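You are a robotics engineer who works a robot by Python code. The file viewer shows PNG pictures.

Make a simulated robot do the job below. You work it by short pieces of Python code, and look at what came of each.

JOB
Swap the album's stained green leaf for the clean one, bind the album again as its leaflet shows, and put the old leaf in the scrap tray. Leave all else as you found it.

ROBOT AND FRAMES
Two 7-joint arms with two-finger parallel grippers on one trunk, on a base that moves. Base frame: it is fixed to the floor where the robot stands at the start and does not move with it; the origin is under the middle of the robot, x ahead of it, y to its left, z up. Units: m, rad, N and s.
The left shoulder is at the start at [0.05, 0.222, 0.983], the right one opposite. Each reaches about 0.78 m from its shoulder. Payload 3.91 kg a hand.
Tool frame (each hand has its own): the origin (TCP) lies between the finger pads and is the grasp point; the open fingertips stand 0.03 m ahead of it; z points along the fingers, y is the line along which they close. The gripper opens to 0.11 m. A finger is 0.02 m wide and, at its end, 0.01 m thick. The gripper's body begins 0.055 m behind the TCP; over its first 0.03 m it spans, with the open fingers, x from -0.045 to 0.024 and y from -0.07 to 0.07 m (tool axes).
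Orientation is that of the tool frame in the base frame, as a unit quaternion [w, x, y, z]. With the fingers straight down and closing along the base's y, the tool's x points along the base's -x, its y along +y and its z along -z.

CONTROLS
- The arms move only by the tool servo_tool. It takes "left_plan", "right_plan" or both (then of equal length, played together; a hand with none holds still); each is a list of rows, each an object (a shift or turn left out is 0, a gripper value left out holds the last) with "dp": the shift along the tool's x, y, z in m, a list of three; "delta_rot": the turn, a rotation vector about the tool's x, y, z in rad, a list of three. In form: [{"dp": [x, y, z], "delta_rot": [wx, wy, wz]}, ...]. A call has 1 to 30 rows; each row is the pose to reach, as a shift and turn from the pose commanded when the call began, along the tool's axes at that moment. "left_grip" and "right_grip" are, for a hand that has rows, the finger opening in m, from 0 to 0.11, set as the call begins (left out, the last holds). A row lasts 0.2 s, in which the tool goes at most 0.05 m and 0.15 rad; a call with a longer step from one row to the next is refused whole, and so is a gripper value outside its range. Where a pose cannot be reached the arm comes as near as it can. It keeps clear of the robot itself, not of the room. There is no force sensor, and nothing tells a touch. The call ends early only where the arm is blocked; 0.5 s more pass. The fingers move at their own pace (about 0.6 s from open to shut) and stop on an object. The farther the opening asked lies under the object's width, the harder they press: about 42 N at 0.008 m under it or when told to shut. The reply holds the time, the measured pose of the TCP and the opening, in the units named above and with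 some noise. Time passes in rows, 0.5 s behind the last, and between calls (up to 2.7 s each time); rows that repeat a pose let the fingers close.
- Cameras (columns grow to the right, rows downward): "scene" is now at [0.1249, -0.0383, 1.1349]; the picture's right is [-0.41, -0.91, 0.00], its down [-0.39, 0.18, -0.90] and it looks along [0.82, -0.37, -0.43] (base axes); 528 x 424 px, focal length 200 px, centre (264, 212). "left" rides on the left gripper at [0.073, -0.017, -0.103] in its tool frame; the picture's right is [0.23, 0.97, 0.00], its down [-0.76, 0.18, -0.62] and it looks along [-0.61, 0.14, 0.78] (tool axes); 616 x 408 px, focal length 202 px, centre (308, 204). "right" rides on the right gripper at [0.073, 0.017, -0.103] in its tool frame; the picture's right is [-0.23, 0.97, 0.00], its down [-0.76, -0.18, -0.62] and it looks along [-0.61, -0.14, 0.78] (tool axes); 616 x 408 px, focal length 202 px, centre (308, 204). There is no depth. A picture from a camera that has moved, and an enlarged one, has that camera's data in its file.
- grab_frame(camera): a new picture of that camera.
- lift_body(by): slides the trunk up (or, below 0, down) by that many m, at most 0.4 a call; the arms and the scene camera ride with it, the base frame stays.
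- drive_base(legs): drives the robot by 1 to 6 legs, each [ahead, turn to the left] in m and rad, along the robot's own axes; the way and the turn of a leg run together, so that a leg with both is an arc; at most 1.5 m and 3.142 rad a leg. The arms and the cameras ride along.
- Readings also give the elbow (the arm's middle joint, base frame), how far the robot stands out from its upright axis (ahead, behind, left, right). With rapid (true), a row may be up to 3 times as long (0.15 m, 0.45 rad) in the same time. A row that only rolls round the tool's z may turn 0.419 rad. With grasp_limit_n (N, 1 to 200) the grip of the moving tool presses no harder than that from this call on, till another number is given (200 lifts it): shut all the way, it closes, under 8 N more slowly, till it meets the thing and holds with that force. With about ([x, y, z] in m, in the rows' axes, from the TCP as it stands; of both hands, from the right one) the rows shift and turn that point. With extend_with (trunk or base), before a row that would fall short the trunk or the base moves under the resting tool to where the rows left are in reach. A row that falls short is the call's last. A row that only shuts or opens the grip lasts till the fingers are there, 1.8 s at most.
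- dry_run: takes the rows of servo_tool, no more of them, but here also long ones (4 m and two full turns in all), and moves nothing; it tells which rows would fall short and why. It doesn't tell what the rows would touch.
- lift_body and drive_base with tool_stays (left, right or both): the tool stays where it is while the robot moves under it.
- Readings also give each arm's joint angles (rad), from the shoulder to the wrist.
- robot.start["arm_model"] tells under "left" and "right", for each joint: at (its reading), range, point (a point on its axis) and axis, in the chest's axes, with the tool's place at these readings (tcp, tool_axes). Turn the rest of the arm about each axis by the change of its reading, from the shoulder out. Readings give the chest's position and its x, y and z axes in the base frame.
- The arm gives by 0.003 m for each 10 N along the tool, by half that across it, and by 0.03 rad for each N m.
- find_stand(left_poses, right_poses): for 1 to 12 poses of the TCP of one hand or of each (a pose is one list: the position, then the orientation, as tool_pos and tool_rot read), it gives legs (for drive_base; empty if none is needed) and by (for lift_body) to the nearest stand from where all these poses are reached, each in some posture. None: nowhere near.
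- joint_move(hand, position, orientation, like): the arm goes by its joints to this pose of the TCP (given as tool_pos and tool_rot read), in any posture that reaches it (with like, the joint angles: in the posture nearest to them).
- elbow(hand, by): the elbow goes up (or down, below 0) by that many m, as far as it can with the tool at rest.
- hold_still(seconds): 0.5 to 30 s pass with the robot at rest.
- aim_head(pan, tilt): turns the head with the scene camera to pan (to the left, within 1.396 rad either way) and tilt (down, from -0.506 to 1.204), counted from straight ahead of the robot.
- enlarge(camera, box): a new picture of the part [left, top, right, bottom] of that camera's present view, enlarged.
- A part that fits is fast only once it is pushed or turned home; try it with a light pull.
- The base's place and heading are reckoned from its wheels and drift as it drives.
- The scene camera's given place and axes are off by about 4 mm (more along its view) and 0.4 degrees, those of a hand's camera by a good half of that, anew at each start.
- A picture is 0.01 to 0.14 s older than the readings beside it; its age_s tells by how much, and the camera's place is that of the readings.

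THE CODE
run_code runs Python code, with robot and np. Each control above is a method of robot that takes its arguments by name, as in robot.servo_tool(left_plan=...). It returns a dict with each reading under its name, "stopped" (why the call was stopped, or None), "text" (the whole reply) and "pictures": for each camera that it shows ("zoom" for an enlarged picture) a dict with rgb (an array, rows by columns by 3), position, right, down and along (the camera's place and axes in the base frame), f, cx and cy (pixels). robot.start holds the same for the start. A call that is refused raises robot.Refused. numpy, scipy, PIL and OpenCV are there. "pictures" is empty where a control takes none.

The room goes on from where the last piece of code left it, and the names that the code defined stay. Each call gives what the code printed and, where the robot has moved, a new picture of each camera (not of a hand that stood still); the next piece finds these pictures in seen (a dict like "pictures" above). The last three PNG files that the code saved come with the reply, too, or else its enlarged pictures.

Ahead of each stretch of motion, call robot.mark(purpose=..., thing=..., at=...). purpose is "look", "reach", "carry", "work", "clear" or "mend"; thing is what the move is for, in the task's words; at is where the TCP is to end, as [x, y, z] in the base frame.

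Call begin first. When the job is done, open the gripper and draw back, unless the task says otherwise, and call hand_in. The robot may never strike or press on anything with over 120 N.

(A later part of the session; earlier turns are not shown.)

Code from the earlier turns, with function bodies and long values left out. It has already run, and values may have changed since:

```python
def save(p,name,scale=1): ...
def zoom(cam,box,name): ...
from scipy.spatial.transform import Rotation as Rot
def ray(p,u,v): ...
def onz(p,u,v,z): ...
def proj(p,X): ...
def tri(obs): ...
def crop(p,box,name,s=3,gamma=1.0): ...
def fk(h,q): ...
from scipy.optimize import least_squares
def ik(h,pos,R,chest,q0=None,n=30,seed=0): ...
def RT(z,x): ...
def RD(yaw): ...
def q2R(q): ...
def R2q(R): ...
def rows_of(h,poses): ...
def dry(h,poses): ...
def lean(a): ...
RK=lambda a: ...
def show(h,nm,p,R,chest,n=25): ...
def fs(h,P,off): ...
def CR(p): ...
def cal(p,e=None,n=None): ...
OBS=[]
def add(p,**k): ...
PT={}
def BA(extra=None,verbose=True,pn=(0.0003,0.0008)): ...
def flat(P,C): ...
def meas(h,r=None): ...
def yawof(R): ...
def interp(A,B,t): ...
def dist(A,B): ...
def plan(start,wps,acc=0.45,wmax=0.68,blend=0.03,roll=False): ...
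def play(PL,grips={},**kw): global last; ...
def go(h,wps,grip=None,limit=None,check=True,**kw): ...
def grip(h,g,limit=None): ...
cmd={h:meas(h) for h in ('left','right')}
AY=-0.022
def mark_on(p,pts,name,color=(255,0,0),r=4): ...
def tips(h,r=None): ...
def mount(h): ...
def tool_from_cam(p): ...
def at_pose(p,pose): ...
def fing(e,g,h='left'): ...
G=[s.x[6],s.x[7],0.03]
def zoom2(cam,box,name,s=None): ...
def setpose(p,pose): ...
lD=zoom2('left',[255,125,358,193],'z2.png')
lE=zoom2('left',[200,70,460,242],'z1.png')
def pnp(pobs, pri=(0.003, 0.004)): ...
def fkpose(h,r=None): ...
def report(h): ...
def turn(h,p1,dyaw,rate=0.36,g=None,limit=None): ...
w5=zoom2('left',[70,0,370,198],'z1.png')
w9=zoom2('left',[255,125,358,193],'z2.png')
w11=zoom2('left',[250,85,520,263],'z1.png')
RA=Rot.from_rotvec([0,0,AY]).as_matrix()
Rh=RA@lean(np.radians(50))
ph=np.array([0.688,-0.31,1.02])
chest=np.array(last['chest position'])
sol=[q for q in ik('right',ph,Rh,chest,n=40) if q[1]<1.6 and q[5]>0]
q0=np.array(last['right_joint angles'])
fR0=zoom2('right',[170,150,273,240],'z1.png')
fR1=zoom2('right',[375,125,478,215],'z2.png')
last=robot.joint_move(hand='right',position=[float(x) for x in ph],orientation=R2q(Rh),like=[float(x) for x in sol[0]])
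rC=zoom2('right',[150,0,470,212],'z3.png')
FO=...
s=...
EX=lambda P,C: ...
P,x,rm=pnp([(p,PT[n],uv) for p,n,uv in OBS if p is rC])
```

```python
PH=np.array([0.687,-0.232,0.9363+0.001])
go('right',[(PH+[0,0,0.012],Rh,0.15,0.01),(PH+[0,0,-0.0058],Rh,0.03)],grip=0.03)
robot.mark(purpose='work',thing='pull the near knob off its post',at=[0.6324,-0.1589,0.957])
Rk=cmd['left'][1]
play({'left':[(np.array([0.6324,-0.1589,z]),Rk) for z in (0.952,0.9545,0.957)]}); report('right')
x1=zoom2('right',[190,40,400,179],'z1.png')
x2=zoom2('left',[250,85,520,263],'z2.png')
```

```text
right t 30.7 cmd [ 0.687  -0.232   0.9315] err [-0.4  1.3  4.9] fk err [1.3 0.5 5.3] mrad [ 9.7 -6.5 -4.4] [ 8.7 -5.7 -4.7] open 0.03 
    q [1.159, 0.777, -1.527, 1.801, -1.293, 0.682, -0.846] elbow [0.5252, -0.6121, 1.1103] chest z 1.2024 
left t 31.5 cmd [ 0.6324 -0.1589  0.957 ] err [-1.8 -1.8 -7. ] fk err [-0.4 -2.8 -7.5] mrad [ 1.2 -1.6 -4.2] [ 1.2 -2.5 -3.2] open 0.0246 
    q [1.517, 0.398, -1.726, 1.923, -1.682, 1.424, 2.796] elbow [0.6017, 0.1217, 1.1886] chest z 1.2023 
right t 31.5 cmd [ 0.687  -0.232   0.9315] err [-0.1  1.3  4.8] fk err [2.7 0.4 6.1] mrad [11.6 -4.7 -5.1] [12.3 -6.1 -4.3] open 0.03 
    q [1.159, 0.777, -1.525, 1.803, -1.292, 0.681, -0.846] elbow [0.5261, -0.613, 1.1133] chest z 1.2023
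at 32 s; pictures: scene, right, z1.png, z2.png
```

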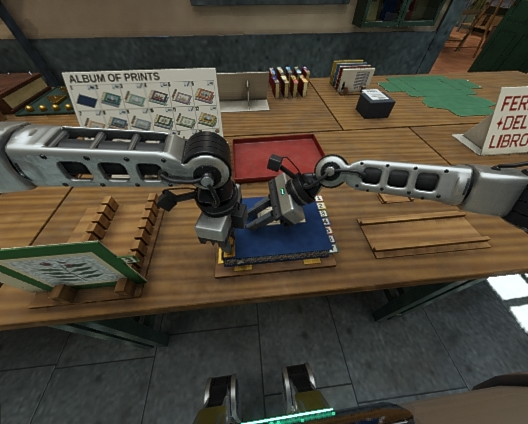

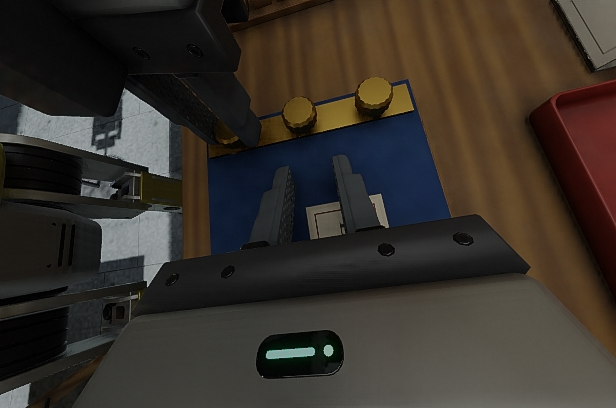

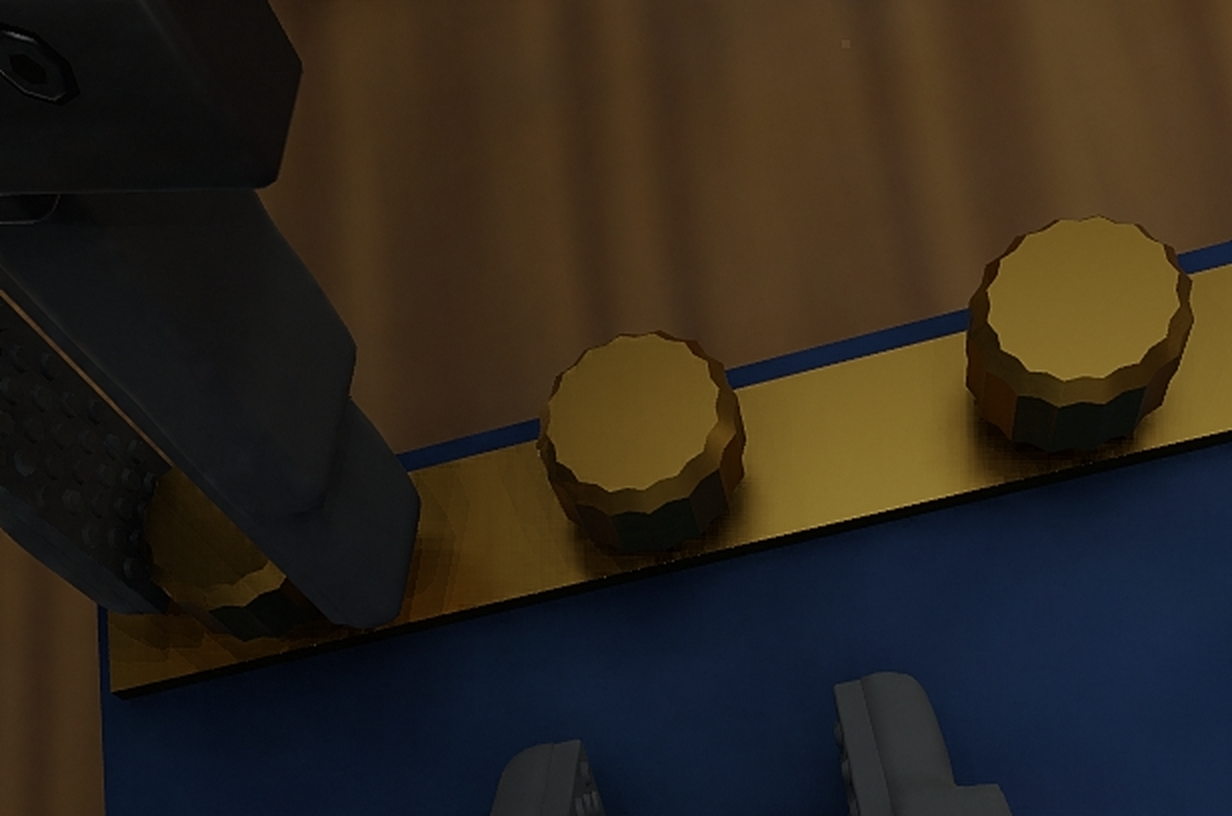

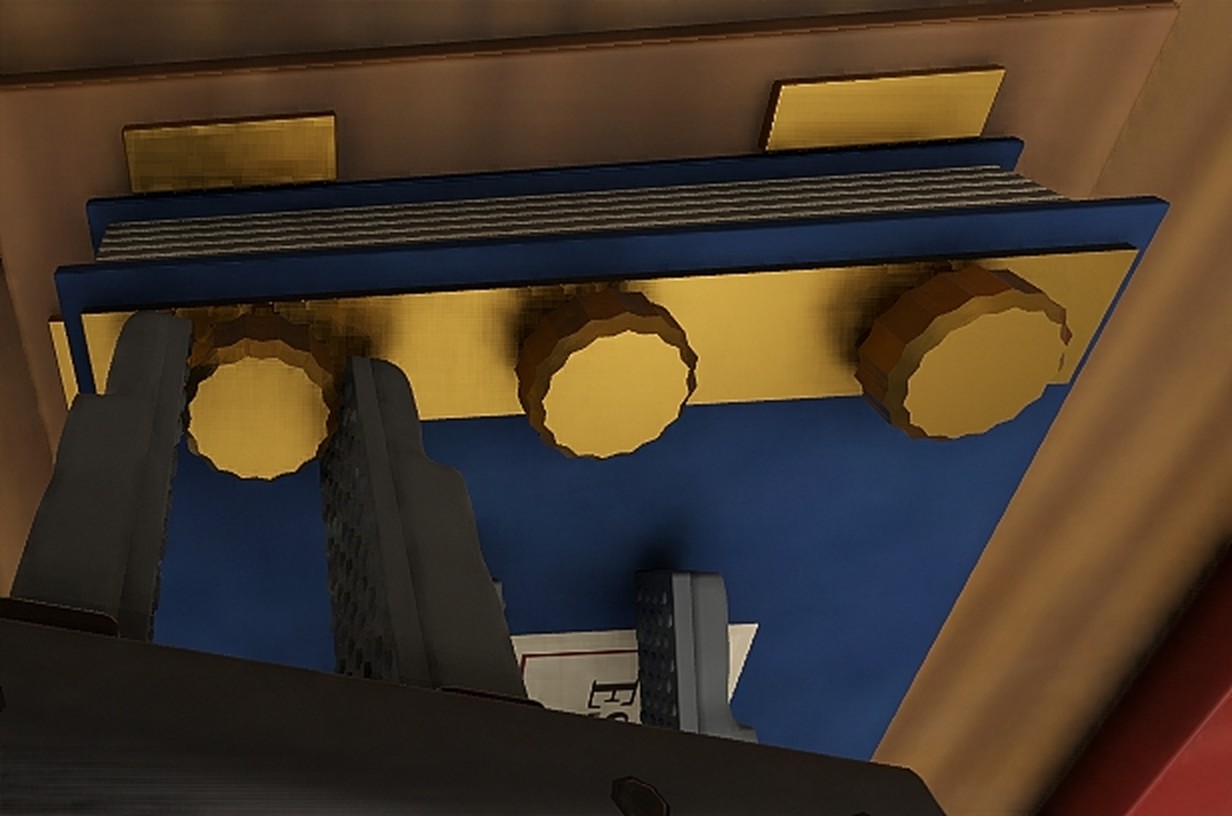

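```python
play({'left':[(np.array([0.6324,-0.1589,z]),Rk) for z in (0.953,0.9497)]})
from scipy.ndimage import map_coordinates, gaussian_filter
def chan(p,w): return gaussian_filter(p['rgb'].astype(float)@np.array(w),1.0)
def edge_pts(img,a,b,n=25,half=10,sign=0):
    a=np.array(a,float);b=np.array(b,float);t=(b-a)/np.linalg.norm(b-a);nr=np.array([-t[1],t[0]]);out=[]
    s=np.arange(-half,half+.01,0.25)
    for k in np.linspace(0,1,n):
        c=a+(b-a)*k; prof=np.mean([map_coordinates(img,((c+t*d)[None]+s[:,None]*nr-0.5)[:,::-1].T,order=1,mode='nearest') for d in (-2,0,2)],0)
        g=np.gradient(prof); g=np.abs(g) if sign==0 else g*sign; i=np.argmax(g); lo=max(i-6,0);hi=min(i+7,len(s)); w=np.clip(g[lo:hi]-0.5*g[i],0,None)
        if w.sum()>0: out.append(c+nr*(w@s[lo:hi])/w.sum())
    return np.array(out)
def fitline(P):
    m=np.ones(len(P),bool)
    for _ in range(4):
        c=P[m].mean(0);d=np.linalg.svd(P[m]-c)[2][0];n=np.array([-d[1],d[0]]);e=(P-c)@n;m=np.abs(e)<=max(2.5*np.median(np.abs(e)),0.3)
    return c,d,np.std(e[m])
def knob_top(p,c,r,q,z):
    img=chan(p,[0.5,0.5,0]); pts=[]
    for a in np.linspace(0,2*np.pi,96,endpoint=False):
        d=np.array([np.cos(a)*r[0],np.sin(a)*r[1]]); s=np.linspace(0.9,1.08,120); prof=map_coordinates(img,(np.array(c)[None]+s[:,None]*d-0.5)[:,::-1].T,order=1)
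        g=-np.gradient(prof); i=np.argmax(g>0.55*g.max()); j=i+np.argmax(g[i:i+12]); pts.append(onz(q,*(np.array(c)+s[j]*d),z)[:2])
    pts=np.array(pts); s=least_squares(lambda x:np.linalg.norm(pts-x[:2],axis=1)-x[2],np.r_[pts.mean(0),0.01],loss='soft_l1',f_scale=0.0002,x_scale=0.001); return s.x,np.std(s.fun)
def offs(p,pose,c,r,left,right):
    q=cal(at_pose(p,pose)); img=chan(p,[1,0.5,-1]); ys=[]
    k,sd=knob_top(p,c,r,q,0.9277)
    for segs in (left,right):
        P=np.vstack([edge_pts(img,*s_) for s_ in segs]); W=np.array([onz(q,*u,0.913)[:2] for u in P]); cc,d,e=fitline(W*1000); ys.append((cc[1]+(k[0]*1000-cc[0])*d[1]/d[0],d[1]/d[0],e))
    print('knob',np.round(k*1000,2),round(sd*1000,2),'edges',np.round(ys,3).tolist(),'offset mm %.2f'%(k[1]*1000-(ys[0][0]+ys[1][0])/2),'width %.2f'%(ys[0][0]-ys[1][0]))
Pd=pnp([(p,PT[n],uv) for p,n,uv in OBS if p.get('grp')==lE['grp']])[0]
offs(lD,Pd,(612.5,606.5),(182,160),[((350,98),(560,243)),((870,452),(920,485))],[((335,512),(390,546)),((740,755),(820,806))])
P9=pnp([(w9,PT['sNL'],(149,352)),(w9,PT['cNL'],(78,246)),(w11,PT['sFL'],(1143,244)),(w11,PT['cFL'],(1176,196)),(w11,PT['lFL'],(762,622))]+[(w11,PT[n],uv) for n,uv in dict(bLa=(119,135),bLb=(330,118),bLc=(777,80),bLd=(1002,63)).items()])[0]
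offs(w9,P9,(619,613),(184,161),[((165,351),(270,345)),((980,293),(1220,279))],[((1055,620),(1225,610))])
print(Pd[0],P9[0])
```

```text
left t 32.1 cmd [ 0.6324 -0.1589  0.9497] err [-1.9 -1.6  0.3] fk err [-1.6 -3.2  0.6] mrad [ 1.2 -1.6 -4.2] [-0.7 -1.4 -5.3] open 0.0246 
    q [1.513, 0.398, -1.726, 1.922, -1.684, 1.422, 2.793] elbow [0.6022, 0.1238, 1.1832] chest z 1.2041 
knob [ 632.   -159.78   11.01] 0.2 edges [[-147.445, -0.023, 0.008], [-171.231, -0.023, 0.005]] offset mm -0.44 width 23.79
knob [ 631.8  -160.29   11.05] 0.24 edges [[-147.308, -0.022, 0.014], [-171.105, -0.023, 0.018]] offset mm -1.09 width 23.80
[ 0.6322 -0.1596  0.9486] [ 0.6319 -0.1597  0.9489]
at 32 s; pictures: scene
```

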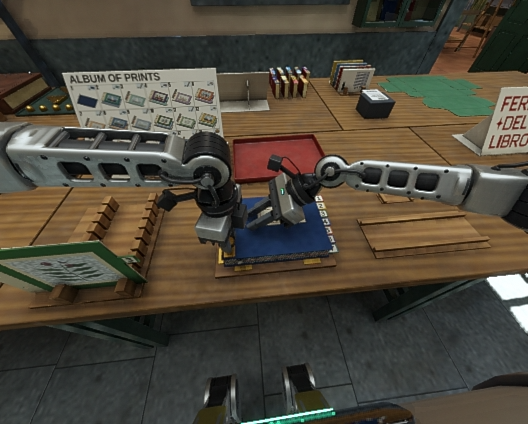

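```python
def rollrows(p0,R0_,p1,dyaw,rate=0.41):
    n=max(2,int(np.ceil(abs(dyaw)/rate))+1); w=np.ones(n); w[0]=w[-1]=0.5; t=np.cumsum(w)/w.sum()
    return [(np.array(p0)+(np.array(p1)-np.array(p0))*k,Rot.from_rotvec([0,0,dyaw*k]).as_matrix()@R0_) for k in t]
def q7(): return last['left_joint angles'][6]
def wind(xy,z,to,extra={}):
    p=np.r_[xy,z]; R=cmd['left'][1]
    play({'left':[(p,R),(p,R)]+rollrows(p,R,p,to-q7()),**extra},{'left':0.033})
def stroke(xy,z,z1,to,z0=None):
    p=np.r_[xy,z]; R=cmd['left'][1]; d=to-q7()
    play({'left':[(p,R),(p,R)]+rollrows(np.r_[xy,z if z0 is None else z0],R,np.r_[xy,z1],d)},{'left':0.012}); return d
robot.mark(purpose='work',thing='unscrew the near knob',at=[0.632,-0.1593,0.952])
XY=np.array([0.6321,-0.1593]); tot=5.6
wind(XY,0.949,-2.85,{'right':[(PH+[0,0,-0.004],Rh),(PH+[0,0,-0.0025],Rh)]})
x0=zoom2('right',[200,90,330,176],'z1.png')
tot+=stroke(XY,0.949,0.9525,2.85,0.9505); print(tot/2/np.pi)
x2=zoom2('left',[255,125,358,193],'z2.png')
x1=zoom2('right',[200,90,330,176],'z3.png')
```

```text
left t 36.0 cmd [ 0.6321 -0.1593  0.949 ] err [-0.4 -0.2 -0.1] fk err [-2.5 -2.1 -0.2] mrad [-4.9  3.5  0.4] [-3.1  4.4 -3. ] open 0.0325 
    q [1.597, 0.382, -1.829, 1.916, -1.628, 1.326, -2.847] elbow [0.6039, 0.1132, 1.2072] chest z 1.2065 
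right t 36.0 cmd [ 0.687  -0.232   0.9348] err [-0.3  0.8  1.9] fk err [ 0.6 -0.8  2.9] mrad [ 5.3 -3.2 -1.3] [ 4.5 -5.  -5. ] open 0.03 
    q [1.155, 0.775, -1.529, 1.796, -1.297, 0.682, -0.848] elbow [0.5254, -0.6128, 1.1142] chest z 1.2065 
left t 40.0 cmd [ 0.6321 -0.1593  0.9525] err [ 0.  -0.4 -2.3] fk err [-1.6 -1.3 -2.6] mrad [1.6 1.2 1.8] [0.9 1.9 2.1] open 0.0246 
    q [1.41, 0.405, -1.642, 1.913, -1.754, 1.496, 2.838] elbow [0.5975, 0.128, 1.1649] chest z 1.2119 
1.7979733921091419
at 40 s; pictures: scene, left, z1.png, z2.png, z3.png
```

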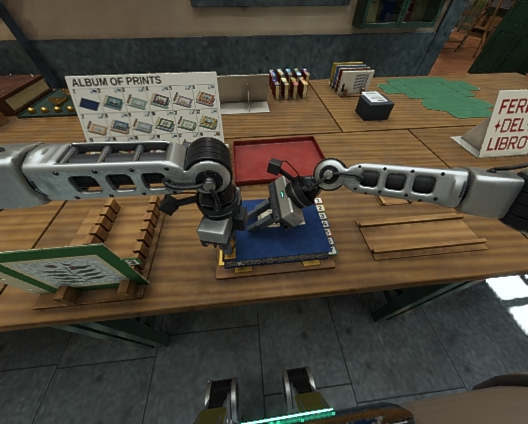

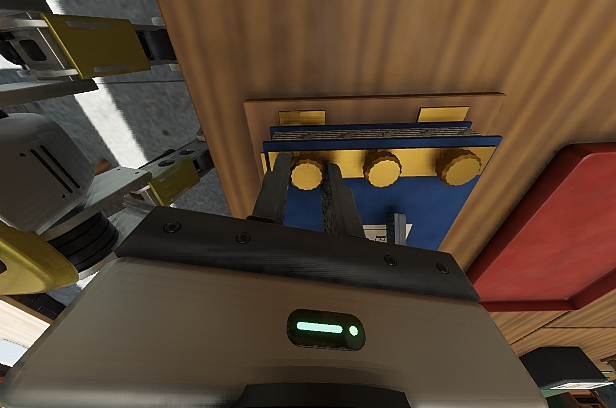

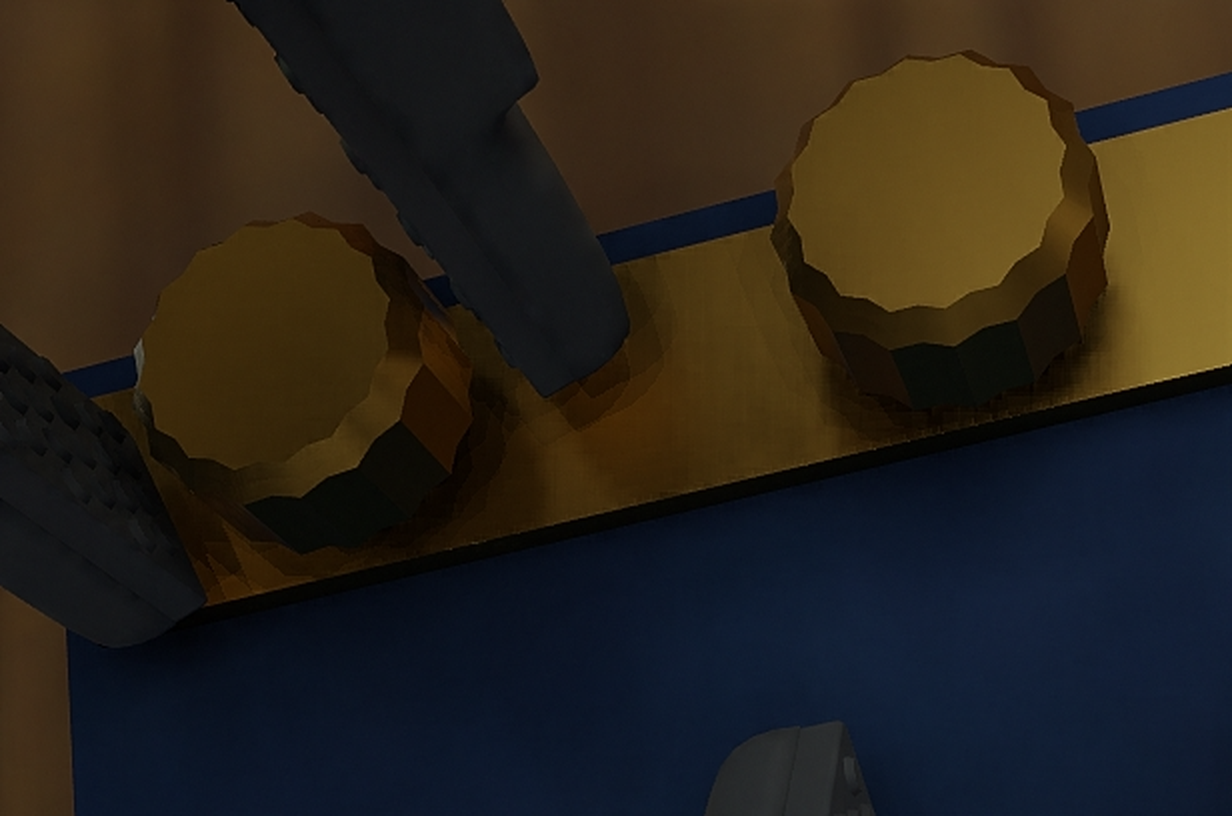

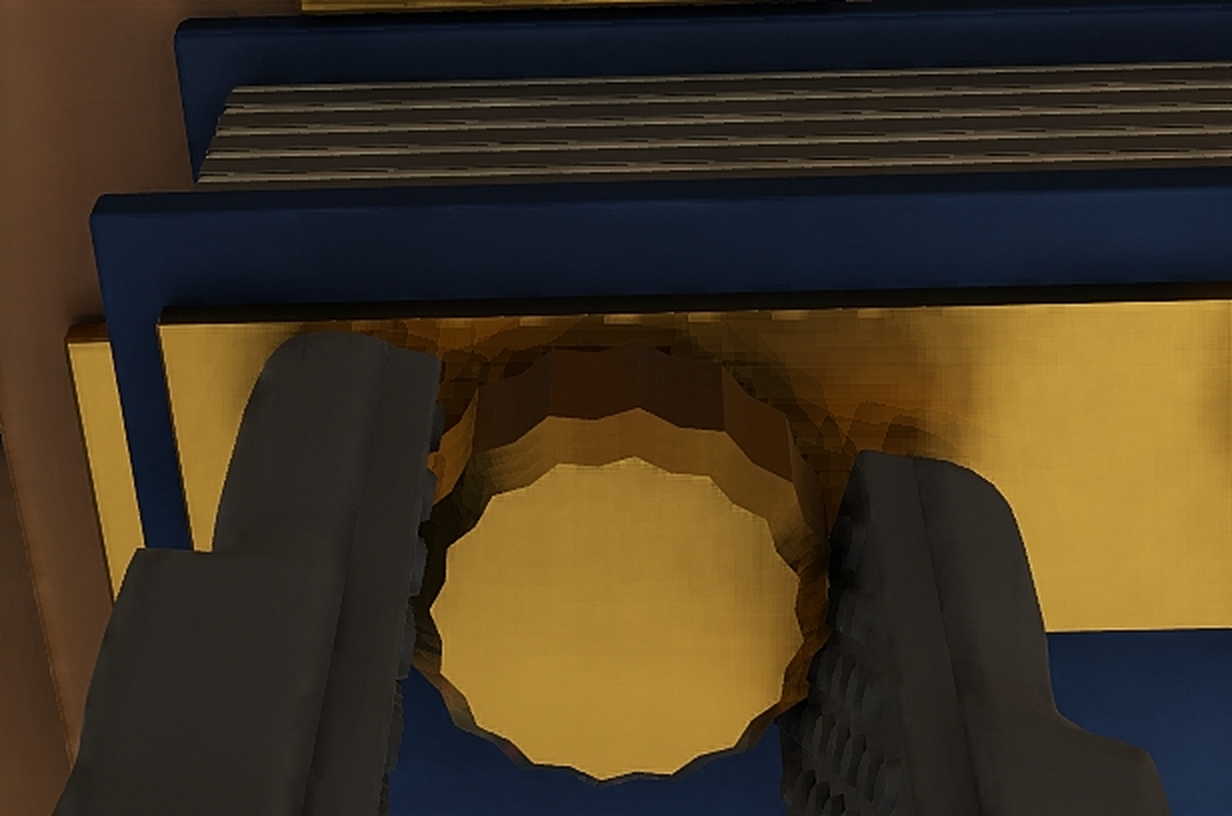

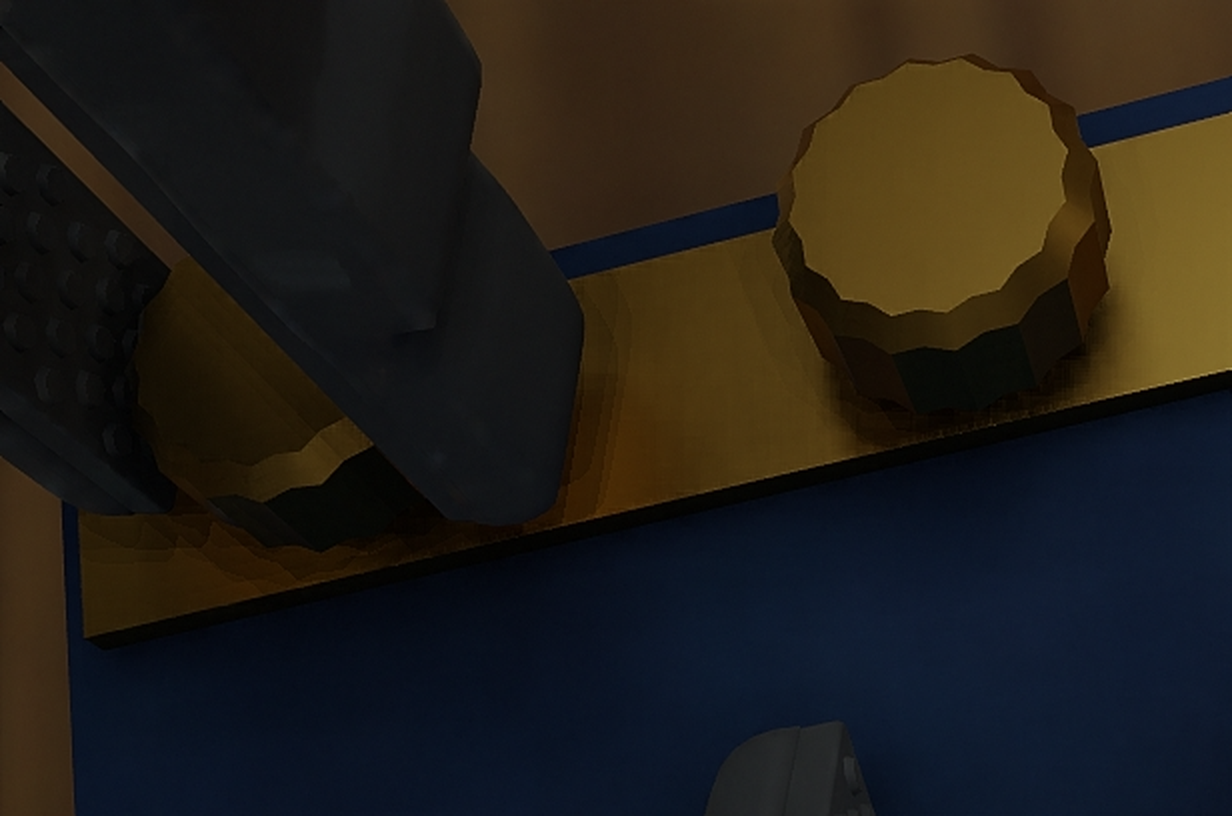

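```python
x3=zoom2('left',[250,85,520,263],'z1.png')
def refine_pose(pics_edges,pose0,pri=(0.003,0.006),it=3,half=14):
    # pics_edges: [(pic,weights,[(A,B,sign)...])]: model edges in the world -> tool pose
    pose=pose0
    for k in range(it):
        data=[]
        for p,w,E in pics_edges:
            img=chan(p,w); q=cal(at_pose(p,pose))
            for A,B,sg in E:
                U=edge_pts(img,proj(q,A),proj(q,B),n=15,half=half if k==0 else 5,sign=sg); data.append((p,A,B,U))
        def mk(x): return pose0[0]+x[:3],Rot.from_rotvec(x[3:]).as_matrix()@pose0[1]
        def f(x):
            r=[]
            for p,A,B,U in data:
                q=cal(at_pose(p,mk(x))); a=proj(q,A);b=proj(q,B);t=(b-a)/np.linalg.norm(b-a); r.append((U-a)@np.array([-t[1],t[0]])/2)
            return np.r_[np.concatenate(r),x[:3]/pri[0],x[3:]/pri[1]]
        s=least_squares(f,np.zeros(6),x_scale=0.001,loss='soft_l1',f_scale=0.7); pose=mk(s.x)
    return pose,s.x,np.median(np.abs(s.fun[:-6]))*2
```

```text
at 40 s; pictures: z1.png
```

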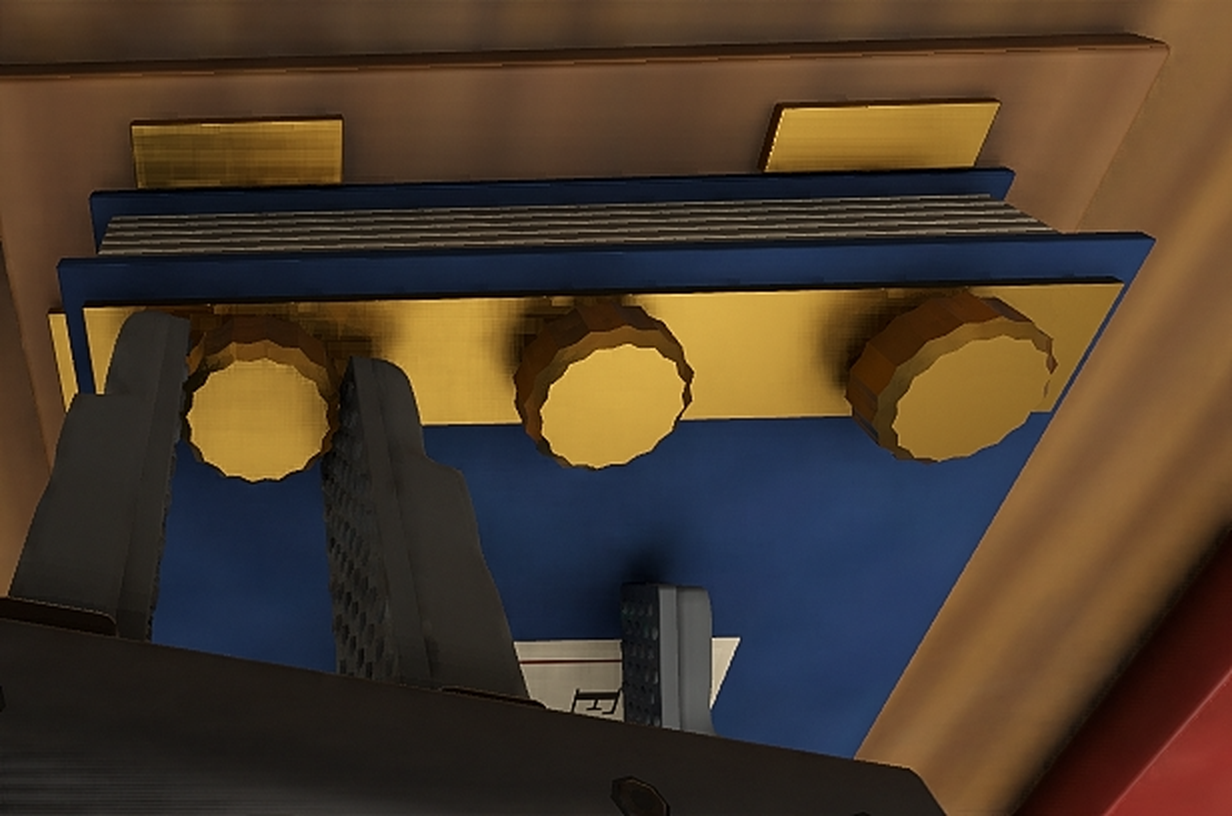

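```python
x2['sig']=2
Px=pnp([(x2,PT['sNL'],(158,324)),(x2,PT['cNL'],(89,216)),(x3,PT['sFL'],(1122,284)),(x3,PT['cFL'],(1156,239)),(x3,PT['lFL'],(742,637))]+[(x3,PT[n],uv) for n,uv in dict(bLa=(131,125),bLb=(343,119),bLc=(781,104),bLd=(1000,102)).items()])
print(Px[0][0],Px[1:])
offs(x2,Px[0],(616,616),(186,161),[((170,324),(270,321)),((980,304),(1220,299))],[((1060,632),(1225,629))])
```

```text
[ 0.6317 -0.1596  0.9495] (array([-0.0004, -0.0003, -0.003 , -0.0009,  0.0004, -0.0174]), np.float64(1.2301438921696832))
knob [ 631.57 -161.1    11.17] 0.19 edges [[-147.328, -0.021, 0.015], [-171.173, -0.02, 0.018]] offset mm -1.85 width 23.85
at 40 s; pictures: none, as the robot has not moved
```

```python
XY=np.array([0.632,-0.1595])
wind(XY,0.9505,-2.85)
tot+=stroke(XY,0.9505,0.955,2.85,0.952); print(tot/2/np.pi)
x2=zoom2('left',[255,125,358,193],'z2.png')
x1=zoom2('right',[200,90,330,176],'z3.png')
```

```text
left t 43.8 cmd [ 0.632  -0.1595  0.9505] err [-0.1 -0.4 -0.4] fk err [-0.7 -1.  -0.5] mrad [-3.3  2.3 -1.4] [-2.1 -0.8 -1. ] open 0.0325 
    q [1.592, 0.379, -1.838, 1.913, -1.641, 1.318, -2.833] elbow [0.605, 0.118, 1.2154] chest z 1.2119 
left t 47.8 cmd [ 0.632  -0.1595  0.955 ] err [-2.  -1.6 -3.5] fk err [-0.1 -1.7 -3.1] mrad [-4.   2.   2.4] [-3.  -0.2 -0. ] open 0.0257 
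    q [1.435, 0.408, -1.66, 1.92, -1.738, 1.477, 2.836] elbow [0.5977, 0.1243, 1.1703] chest z 1.2112 
2.702450933700383
at 48 s; pictures: scene, z2.png, z3.png
```

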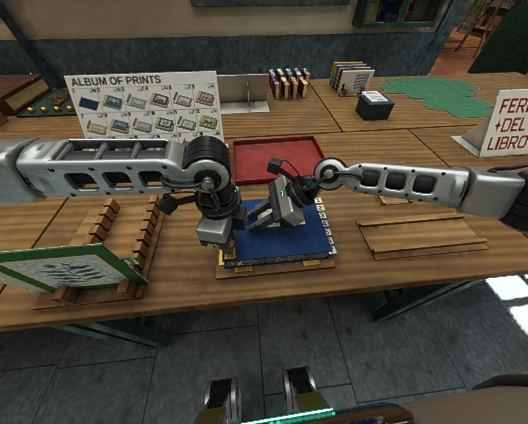

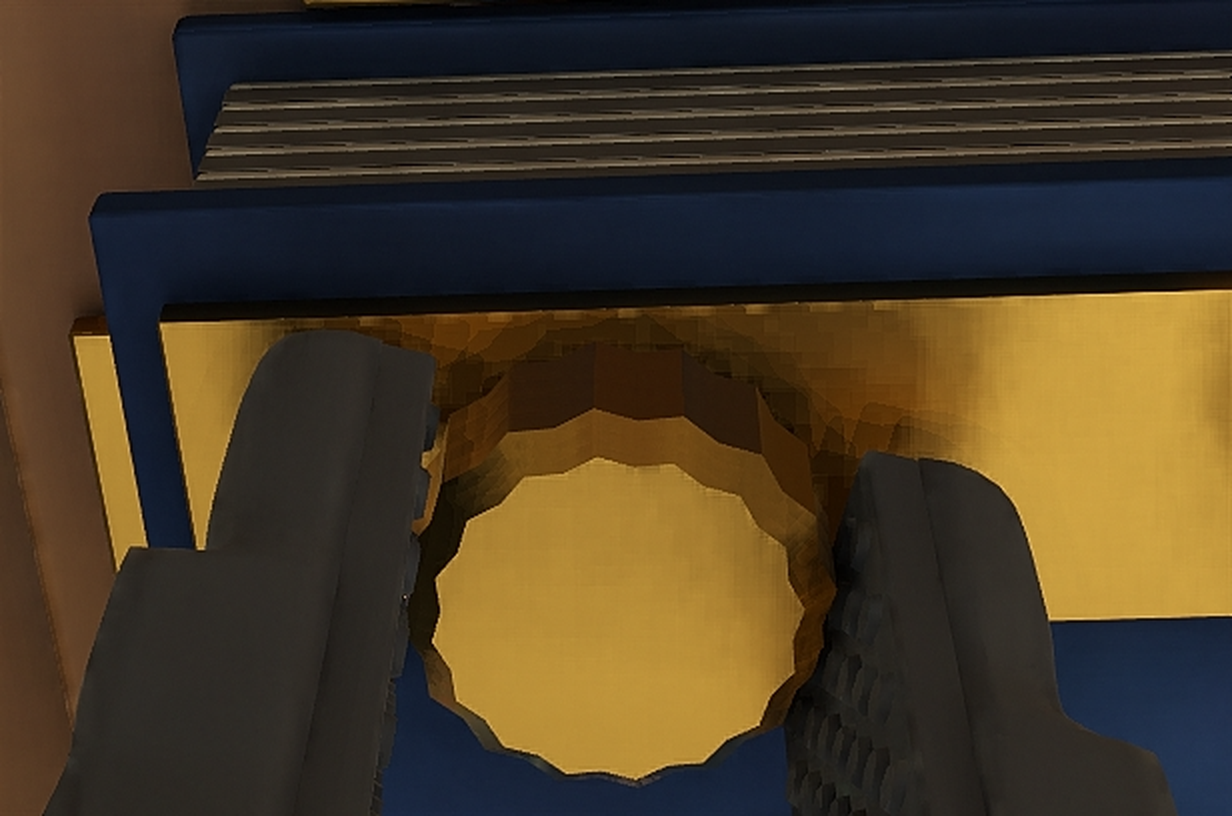

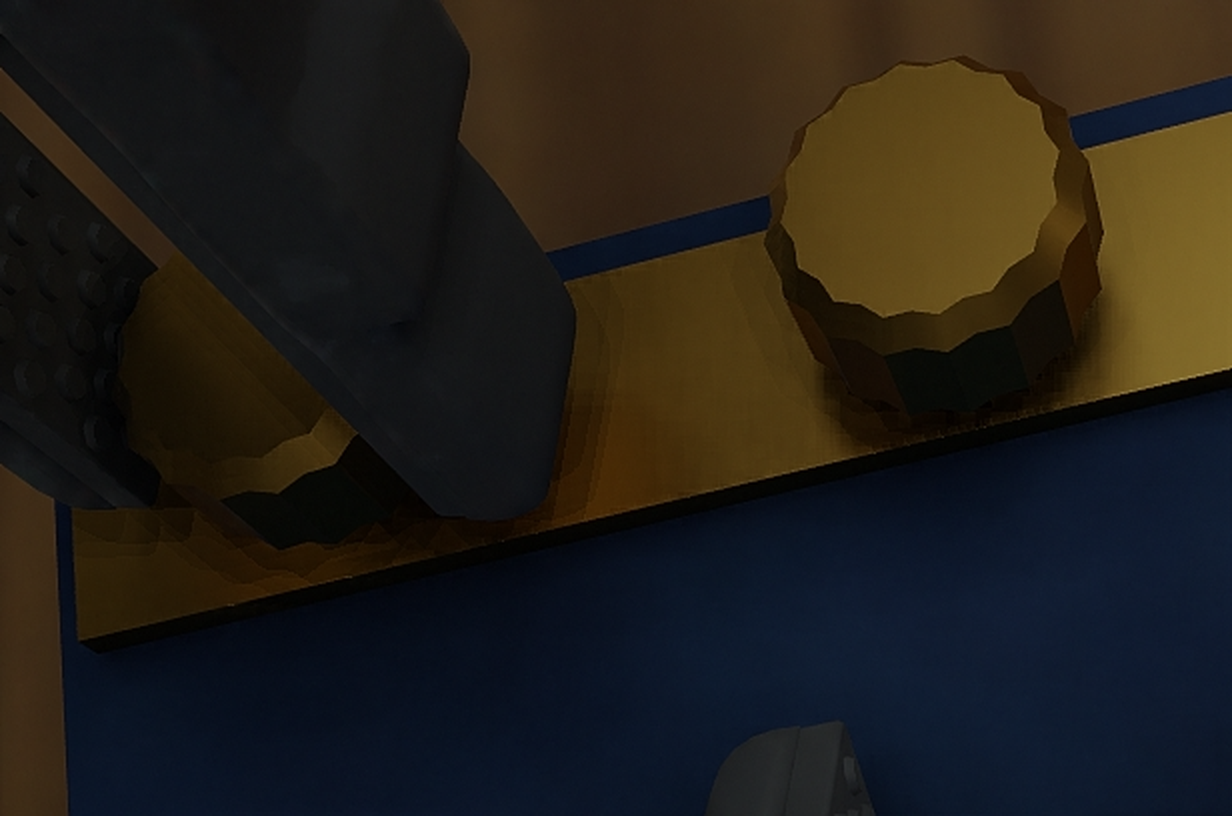

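```python
offs(x2,(np.array([0.6317,-0.1596,0.9505]),Rot.from_rotvec([0,0,-0.015]).as_matrix()@cmd['left'][1]),(618,617),(186,161),[((170,321),(270,318)),((980,296),(1220,290))],[((1060,621),(1225,617))])
wind(XY,0.9515,-2.85)
x0=zoom2('right',[200,90,330,176],'z1.png')
tot+=stroke(XY,0.9515,0.956,2.85,0.953); print(tot/2/np.pi)
x2=zoom2('left',[255,125,358,193],'z2.png')
x1=zoom2('right',[200,90,330,176],'z3.png')
```

```text
knob [ 631.49 -161.63   11.23] 0.19 edges [[-147.33, -0.015, 0.015], [-171.037, -0.016, 0.019]] offset mm -2.44 width 23.71
left t 51.5 cmd [ 0.632  -0.1595  0.9515] err [-2.5 -2.   0.1] fk err [-2.  -2.9 -0.1] mrad [-1.8 -6.   1.6] [-2.4 -4.1  0.1] open 0.0328 
    q [1.571, 0.379, -1.834, 1.915, -1.665, 1.321, -2.827] elbow [0.6056, 0.1182, 1.214] chest z 1.2186 
left t 55.6 cmd [ 0.632  -0.1595  0.956 ] err [-1.3 -2.3 -2.9] fk err [-0.9 -1.1 -3.7] mrad [-1.6 -1.2  1.4] [ 0.8 -1.5 -0.3] open 0.0254 
    q [1.339, 0.407, -1.583, 1.911, -1.808, 1.545, 2.81] elbow [0.594, 0.1246, 1.155] chest z 1.2194 
3.6059735456330726
at 56 s; pictures: scene, z1.png, z2.png, z3.png
```

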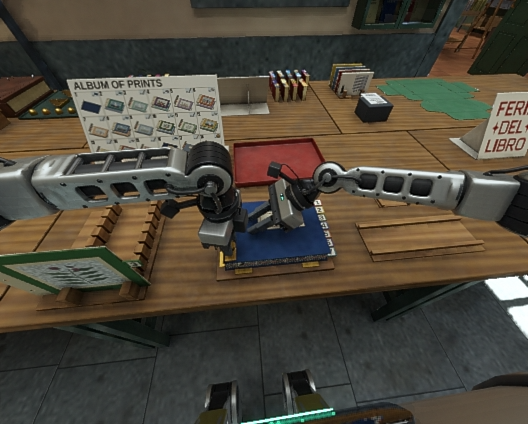

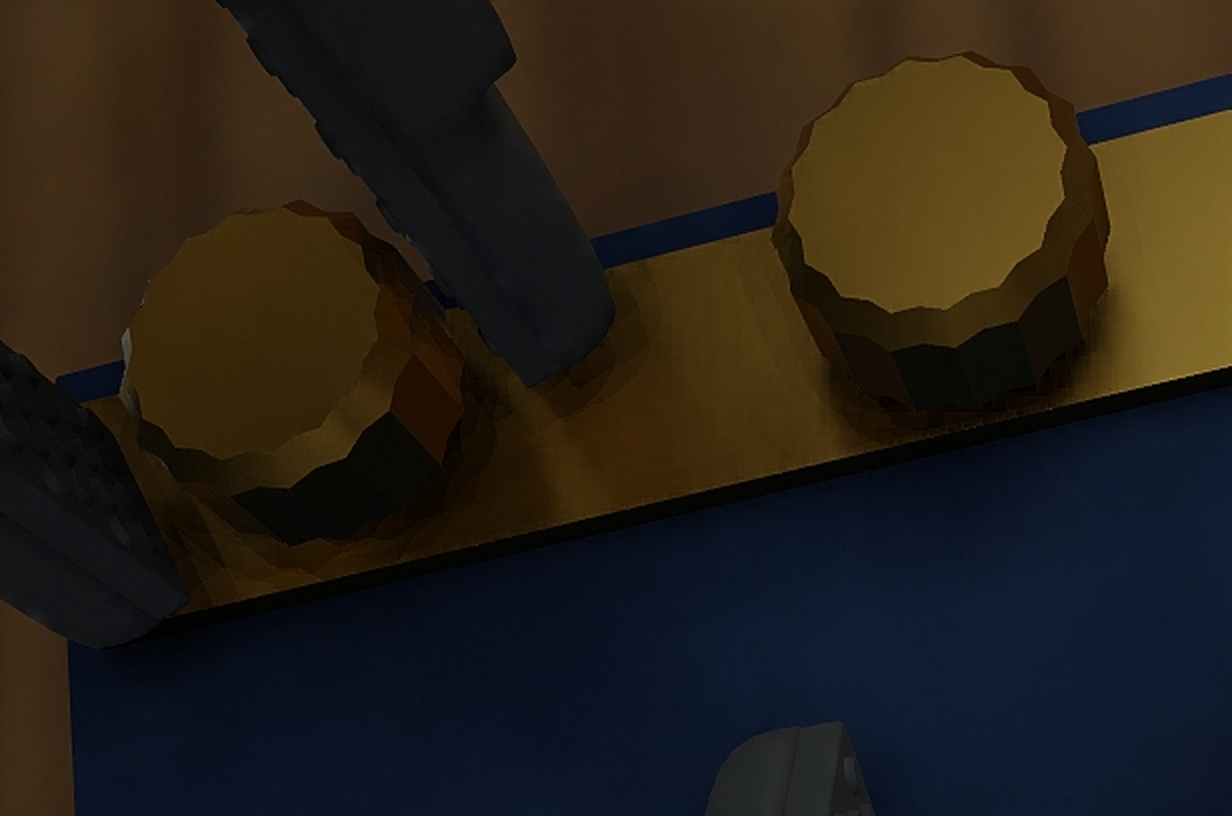

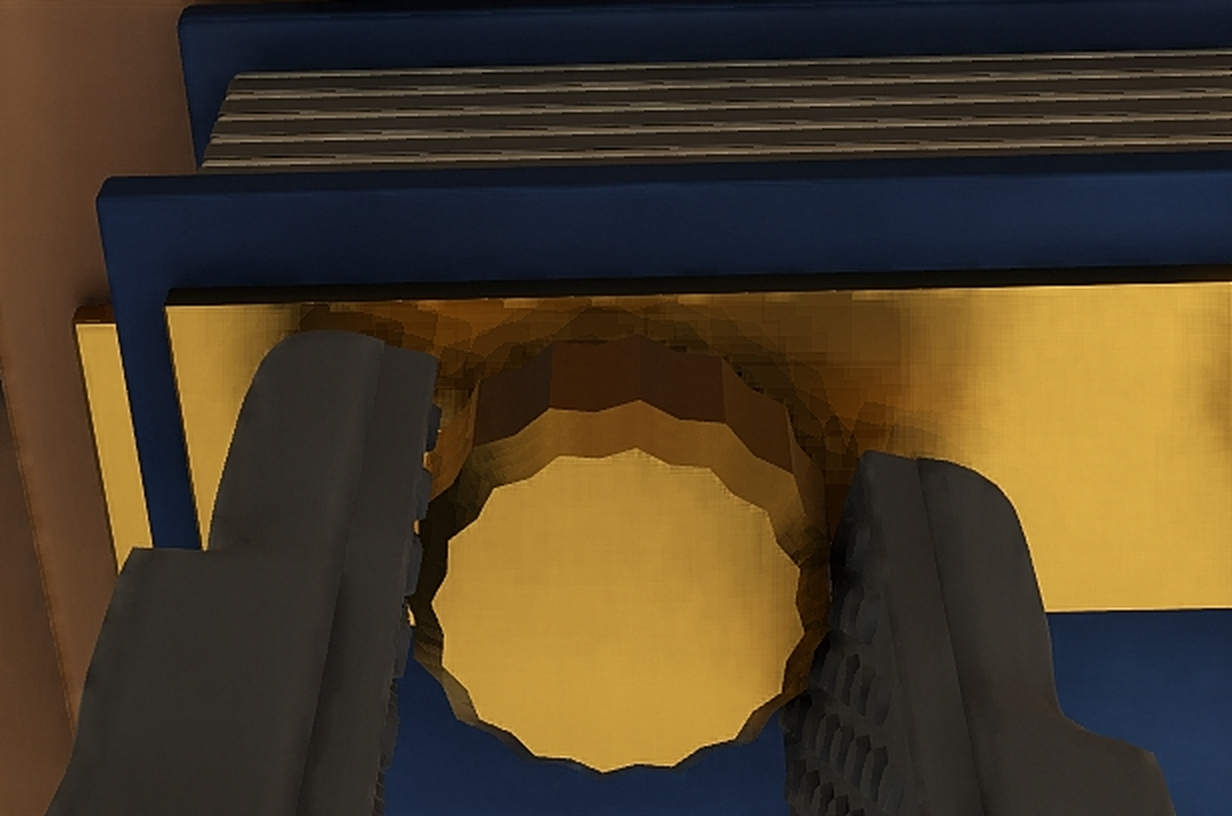

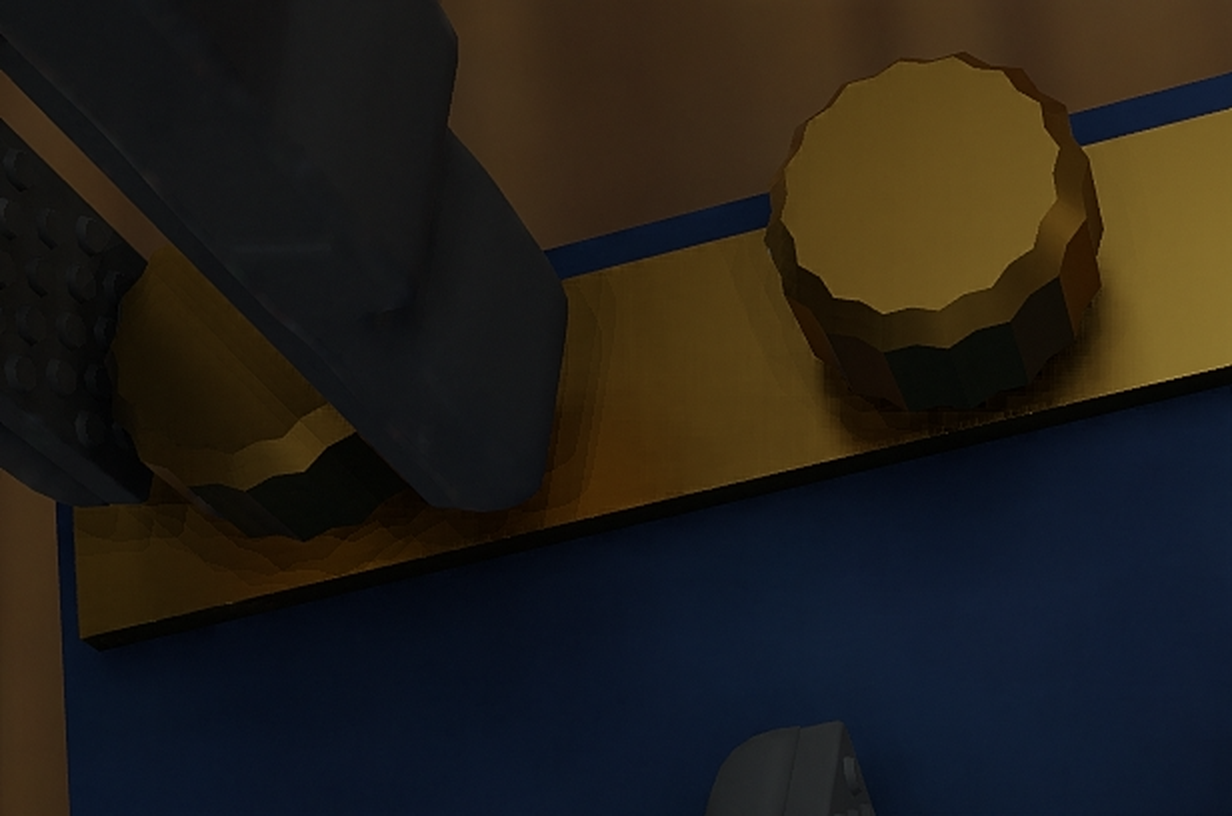

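```python
def zerr(h='left'):
    return 0.5*((fkpose(h)[0]-cmd[h][0])[2]+(meas(h)[0]-cmd[h][0])[2])
for k in range(2):
    z=0.9487+tot/2/np.pi*0.001
    wind(XY,z,-2.85)
    tot+=stroke(XY,z,z+0.0045,2.85,z+0.0015); print(tot/2/np.pi,zerr())
    if zerr()>-0.0018 or last['left_elbow'][2]<1.13: break
x2=zoom2('left',[255,125,358,193],'z2.png')
x1=zoom2('right',[200,90,330,176],'z3.png')
```

```text
left t 59.5 cmd [ 0.632  -0.1595  0.9523] err [-1.7 -0.8  0.4] fk err [-2.  -0.8 -0.3] mrad [ 0.   0.  -2.6] [-1.5 -2.1 -1.8] open 0.0333 
    q [1.557, 0.379, -1.834, 1.909, -1.676, 1.321, -2.815] elbow [0.6034, 0.1182, 1.213] chest z 1.2237 
left t 63.5 cmd [ 0.632  -0.1595  0.9568] err [-1.6 -1.4  0.8] fk err [-3.7 -1.2  0. ] mrad [ 0.8 -4.4  0.8] [-0.2 -4.  -1.1] open 0.0247 
    q [1.3, 0.408, -1.539, 1.918, -1.834, 1.583, 2.81] elbow [0.5919, 0.1272, 1.1438] chest z 1.2227 
4.507586298248659 0.00041034257992822454
at 63 s; pictures: scene, left, z2.png, z3.png
```

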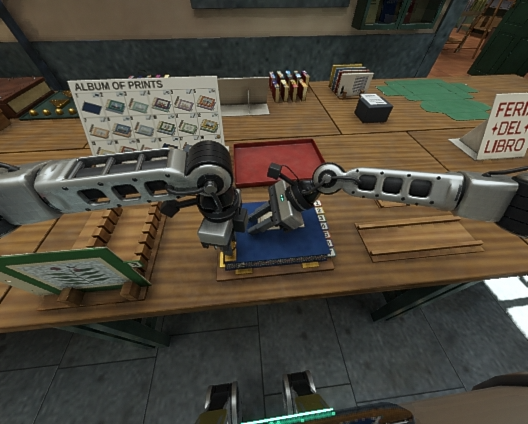

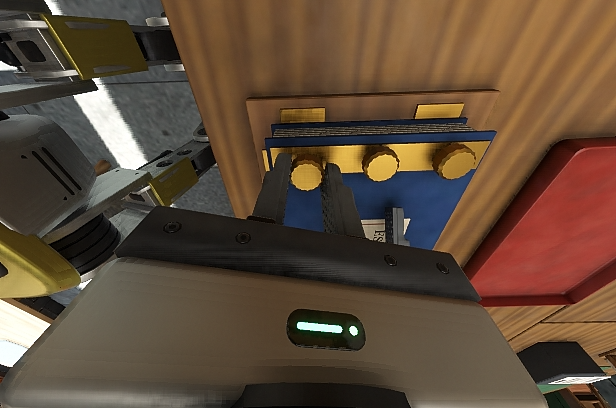

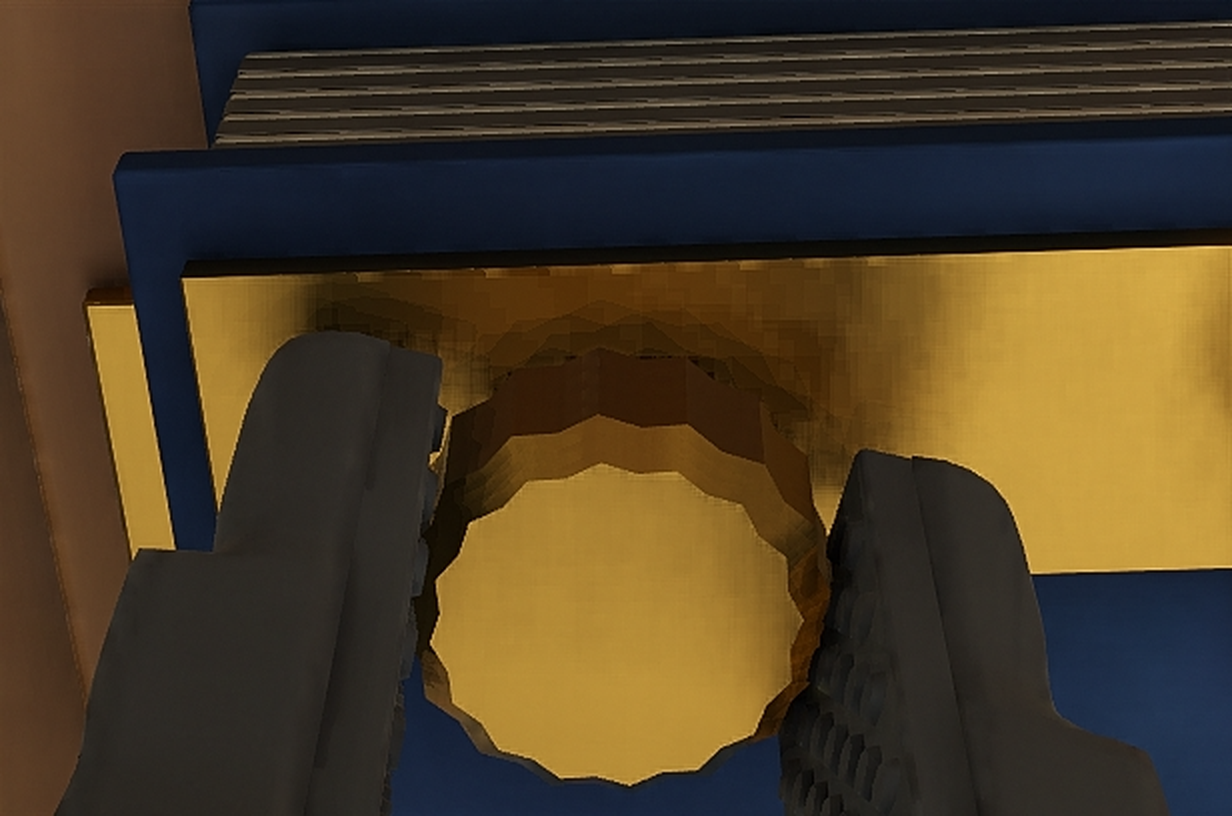

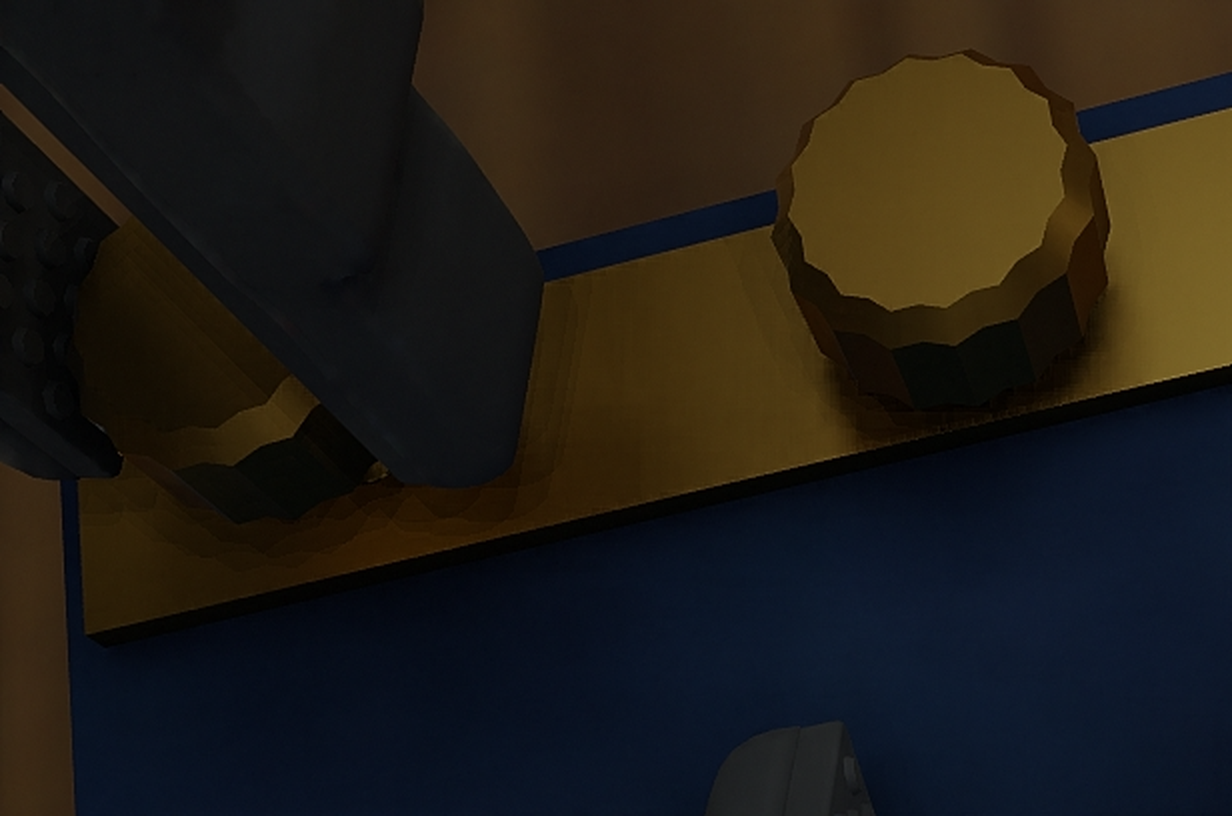

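```python
robot.mark(purpose='carry',thing='near knob, to the bench beside the album',at=[0.63,-0.07,0.90])
Rk=cmd['left'][1]
go('left',[((0.632,-0.1595,0.966),Rk,0.04),((0.632,-0.1595,0.99),Rk,0.1)])
x2=zoom2('left',[255,100,358,168],'z2.png')
x1=zoom2('right',[160,70,300,170],'z3.png')
x4=zoom2('scene',[190,210,278,281],'z1.png')
```

```text
left t 64.6 cmd [ 0.632  -0.1595  0.99  ] err [-2.6 -1.6  0.1] fk err [-2.6 -0.1 -0.5] mrad [0.  0.  0.8] [-0.4  3.1  1.1] open 0.0247 
    q [1.367, 0.412, -1.503, 1.934, -1.747, 1.623, 2.819] elbow [0.5972, 0.1269, 1.1677] chest z 1.2232
at 65 s; pictures: scene, left, z2.png, z3.png, z1.png
```

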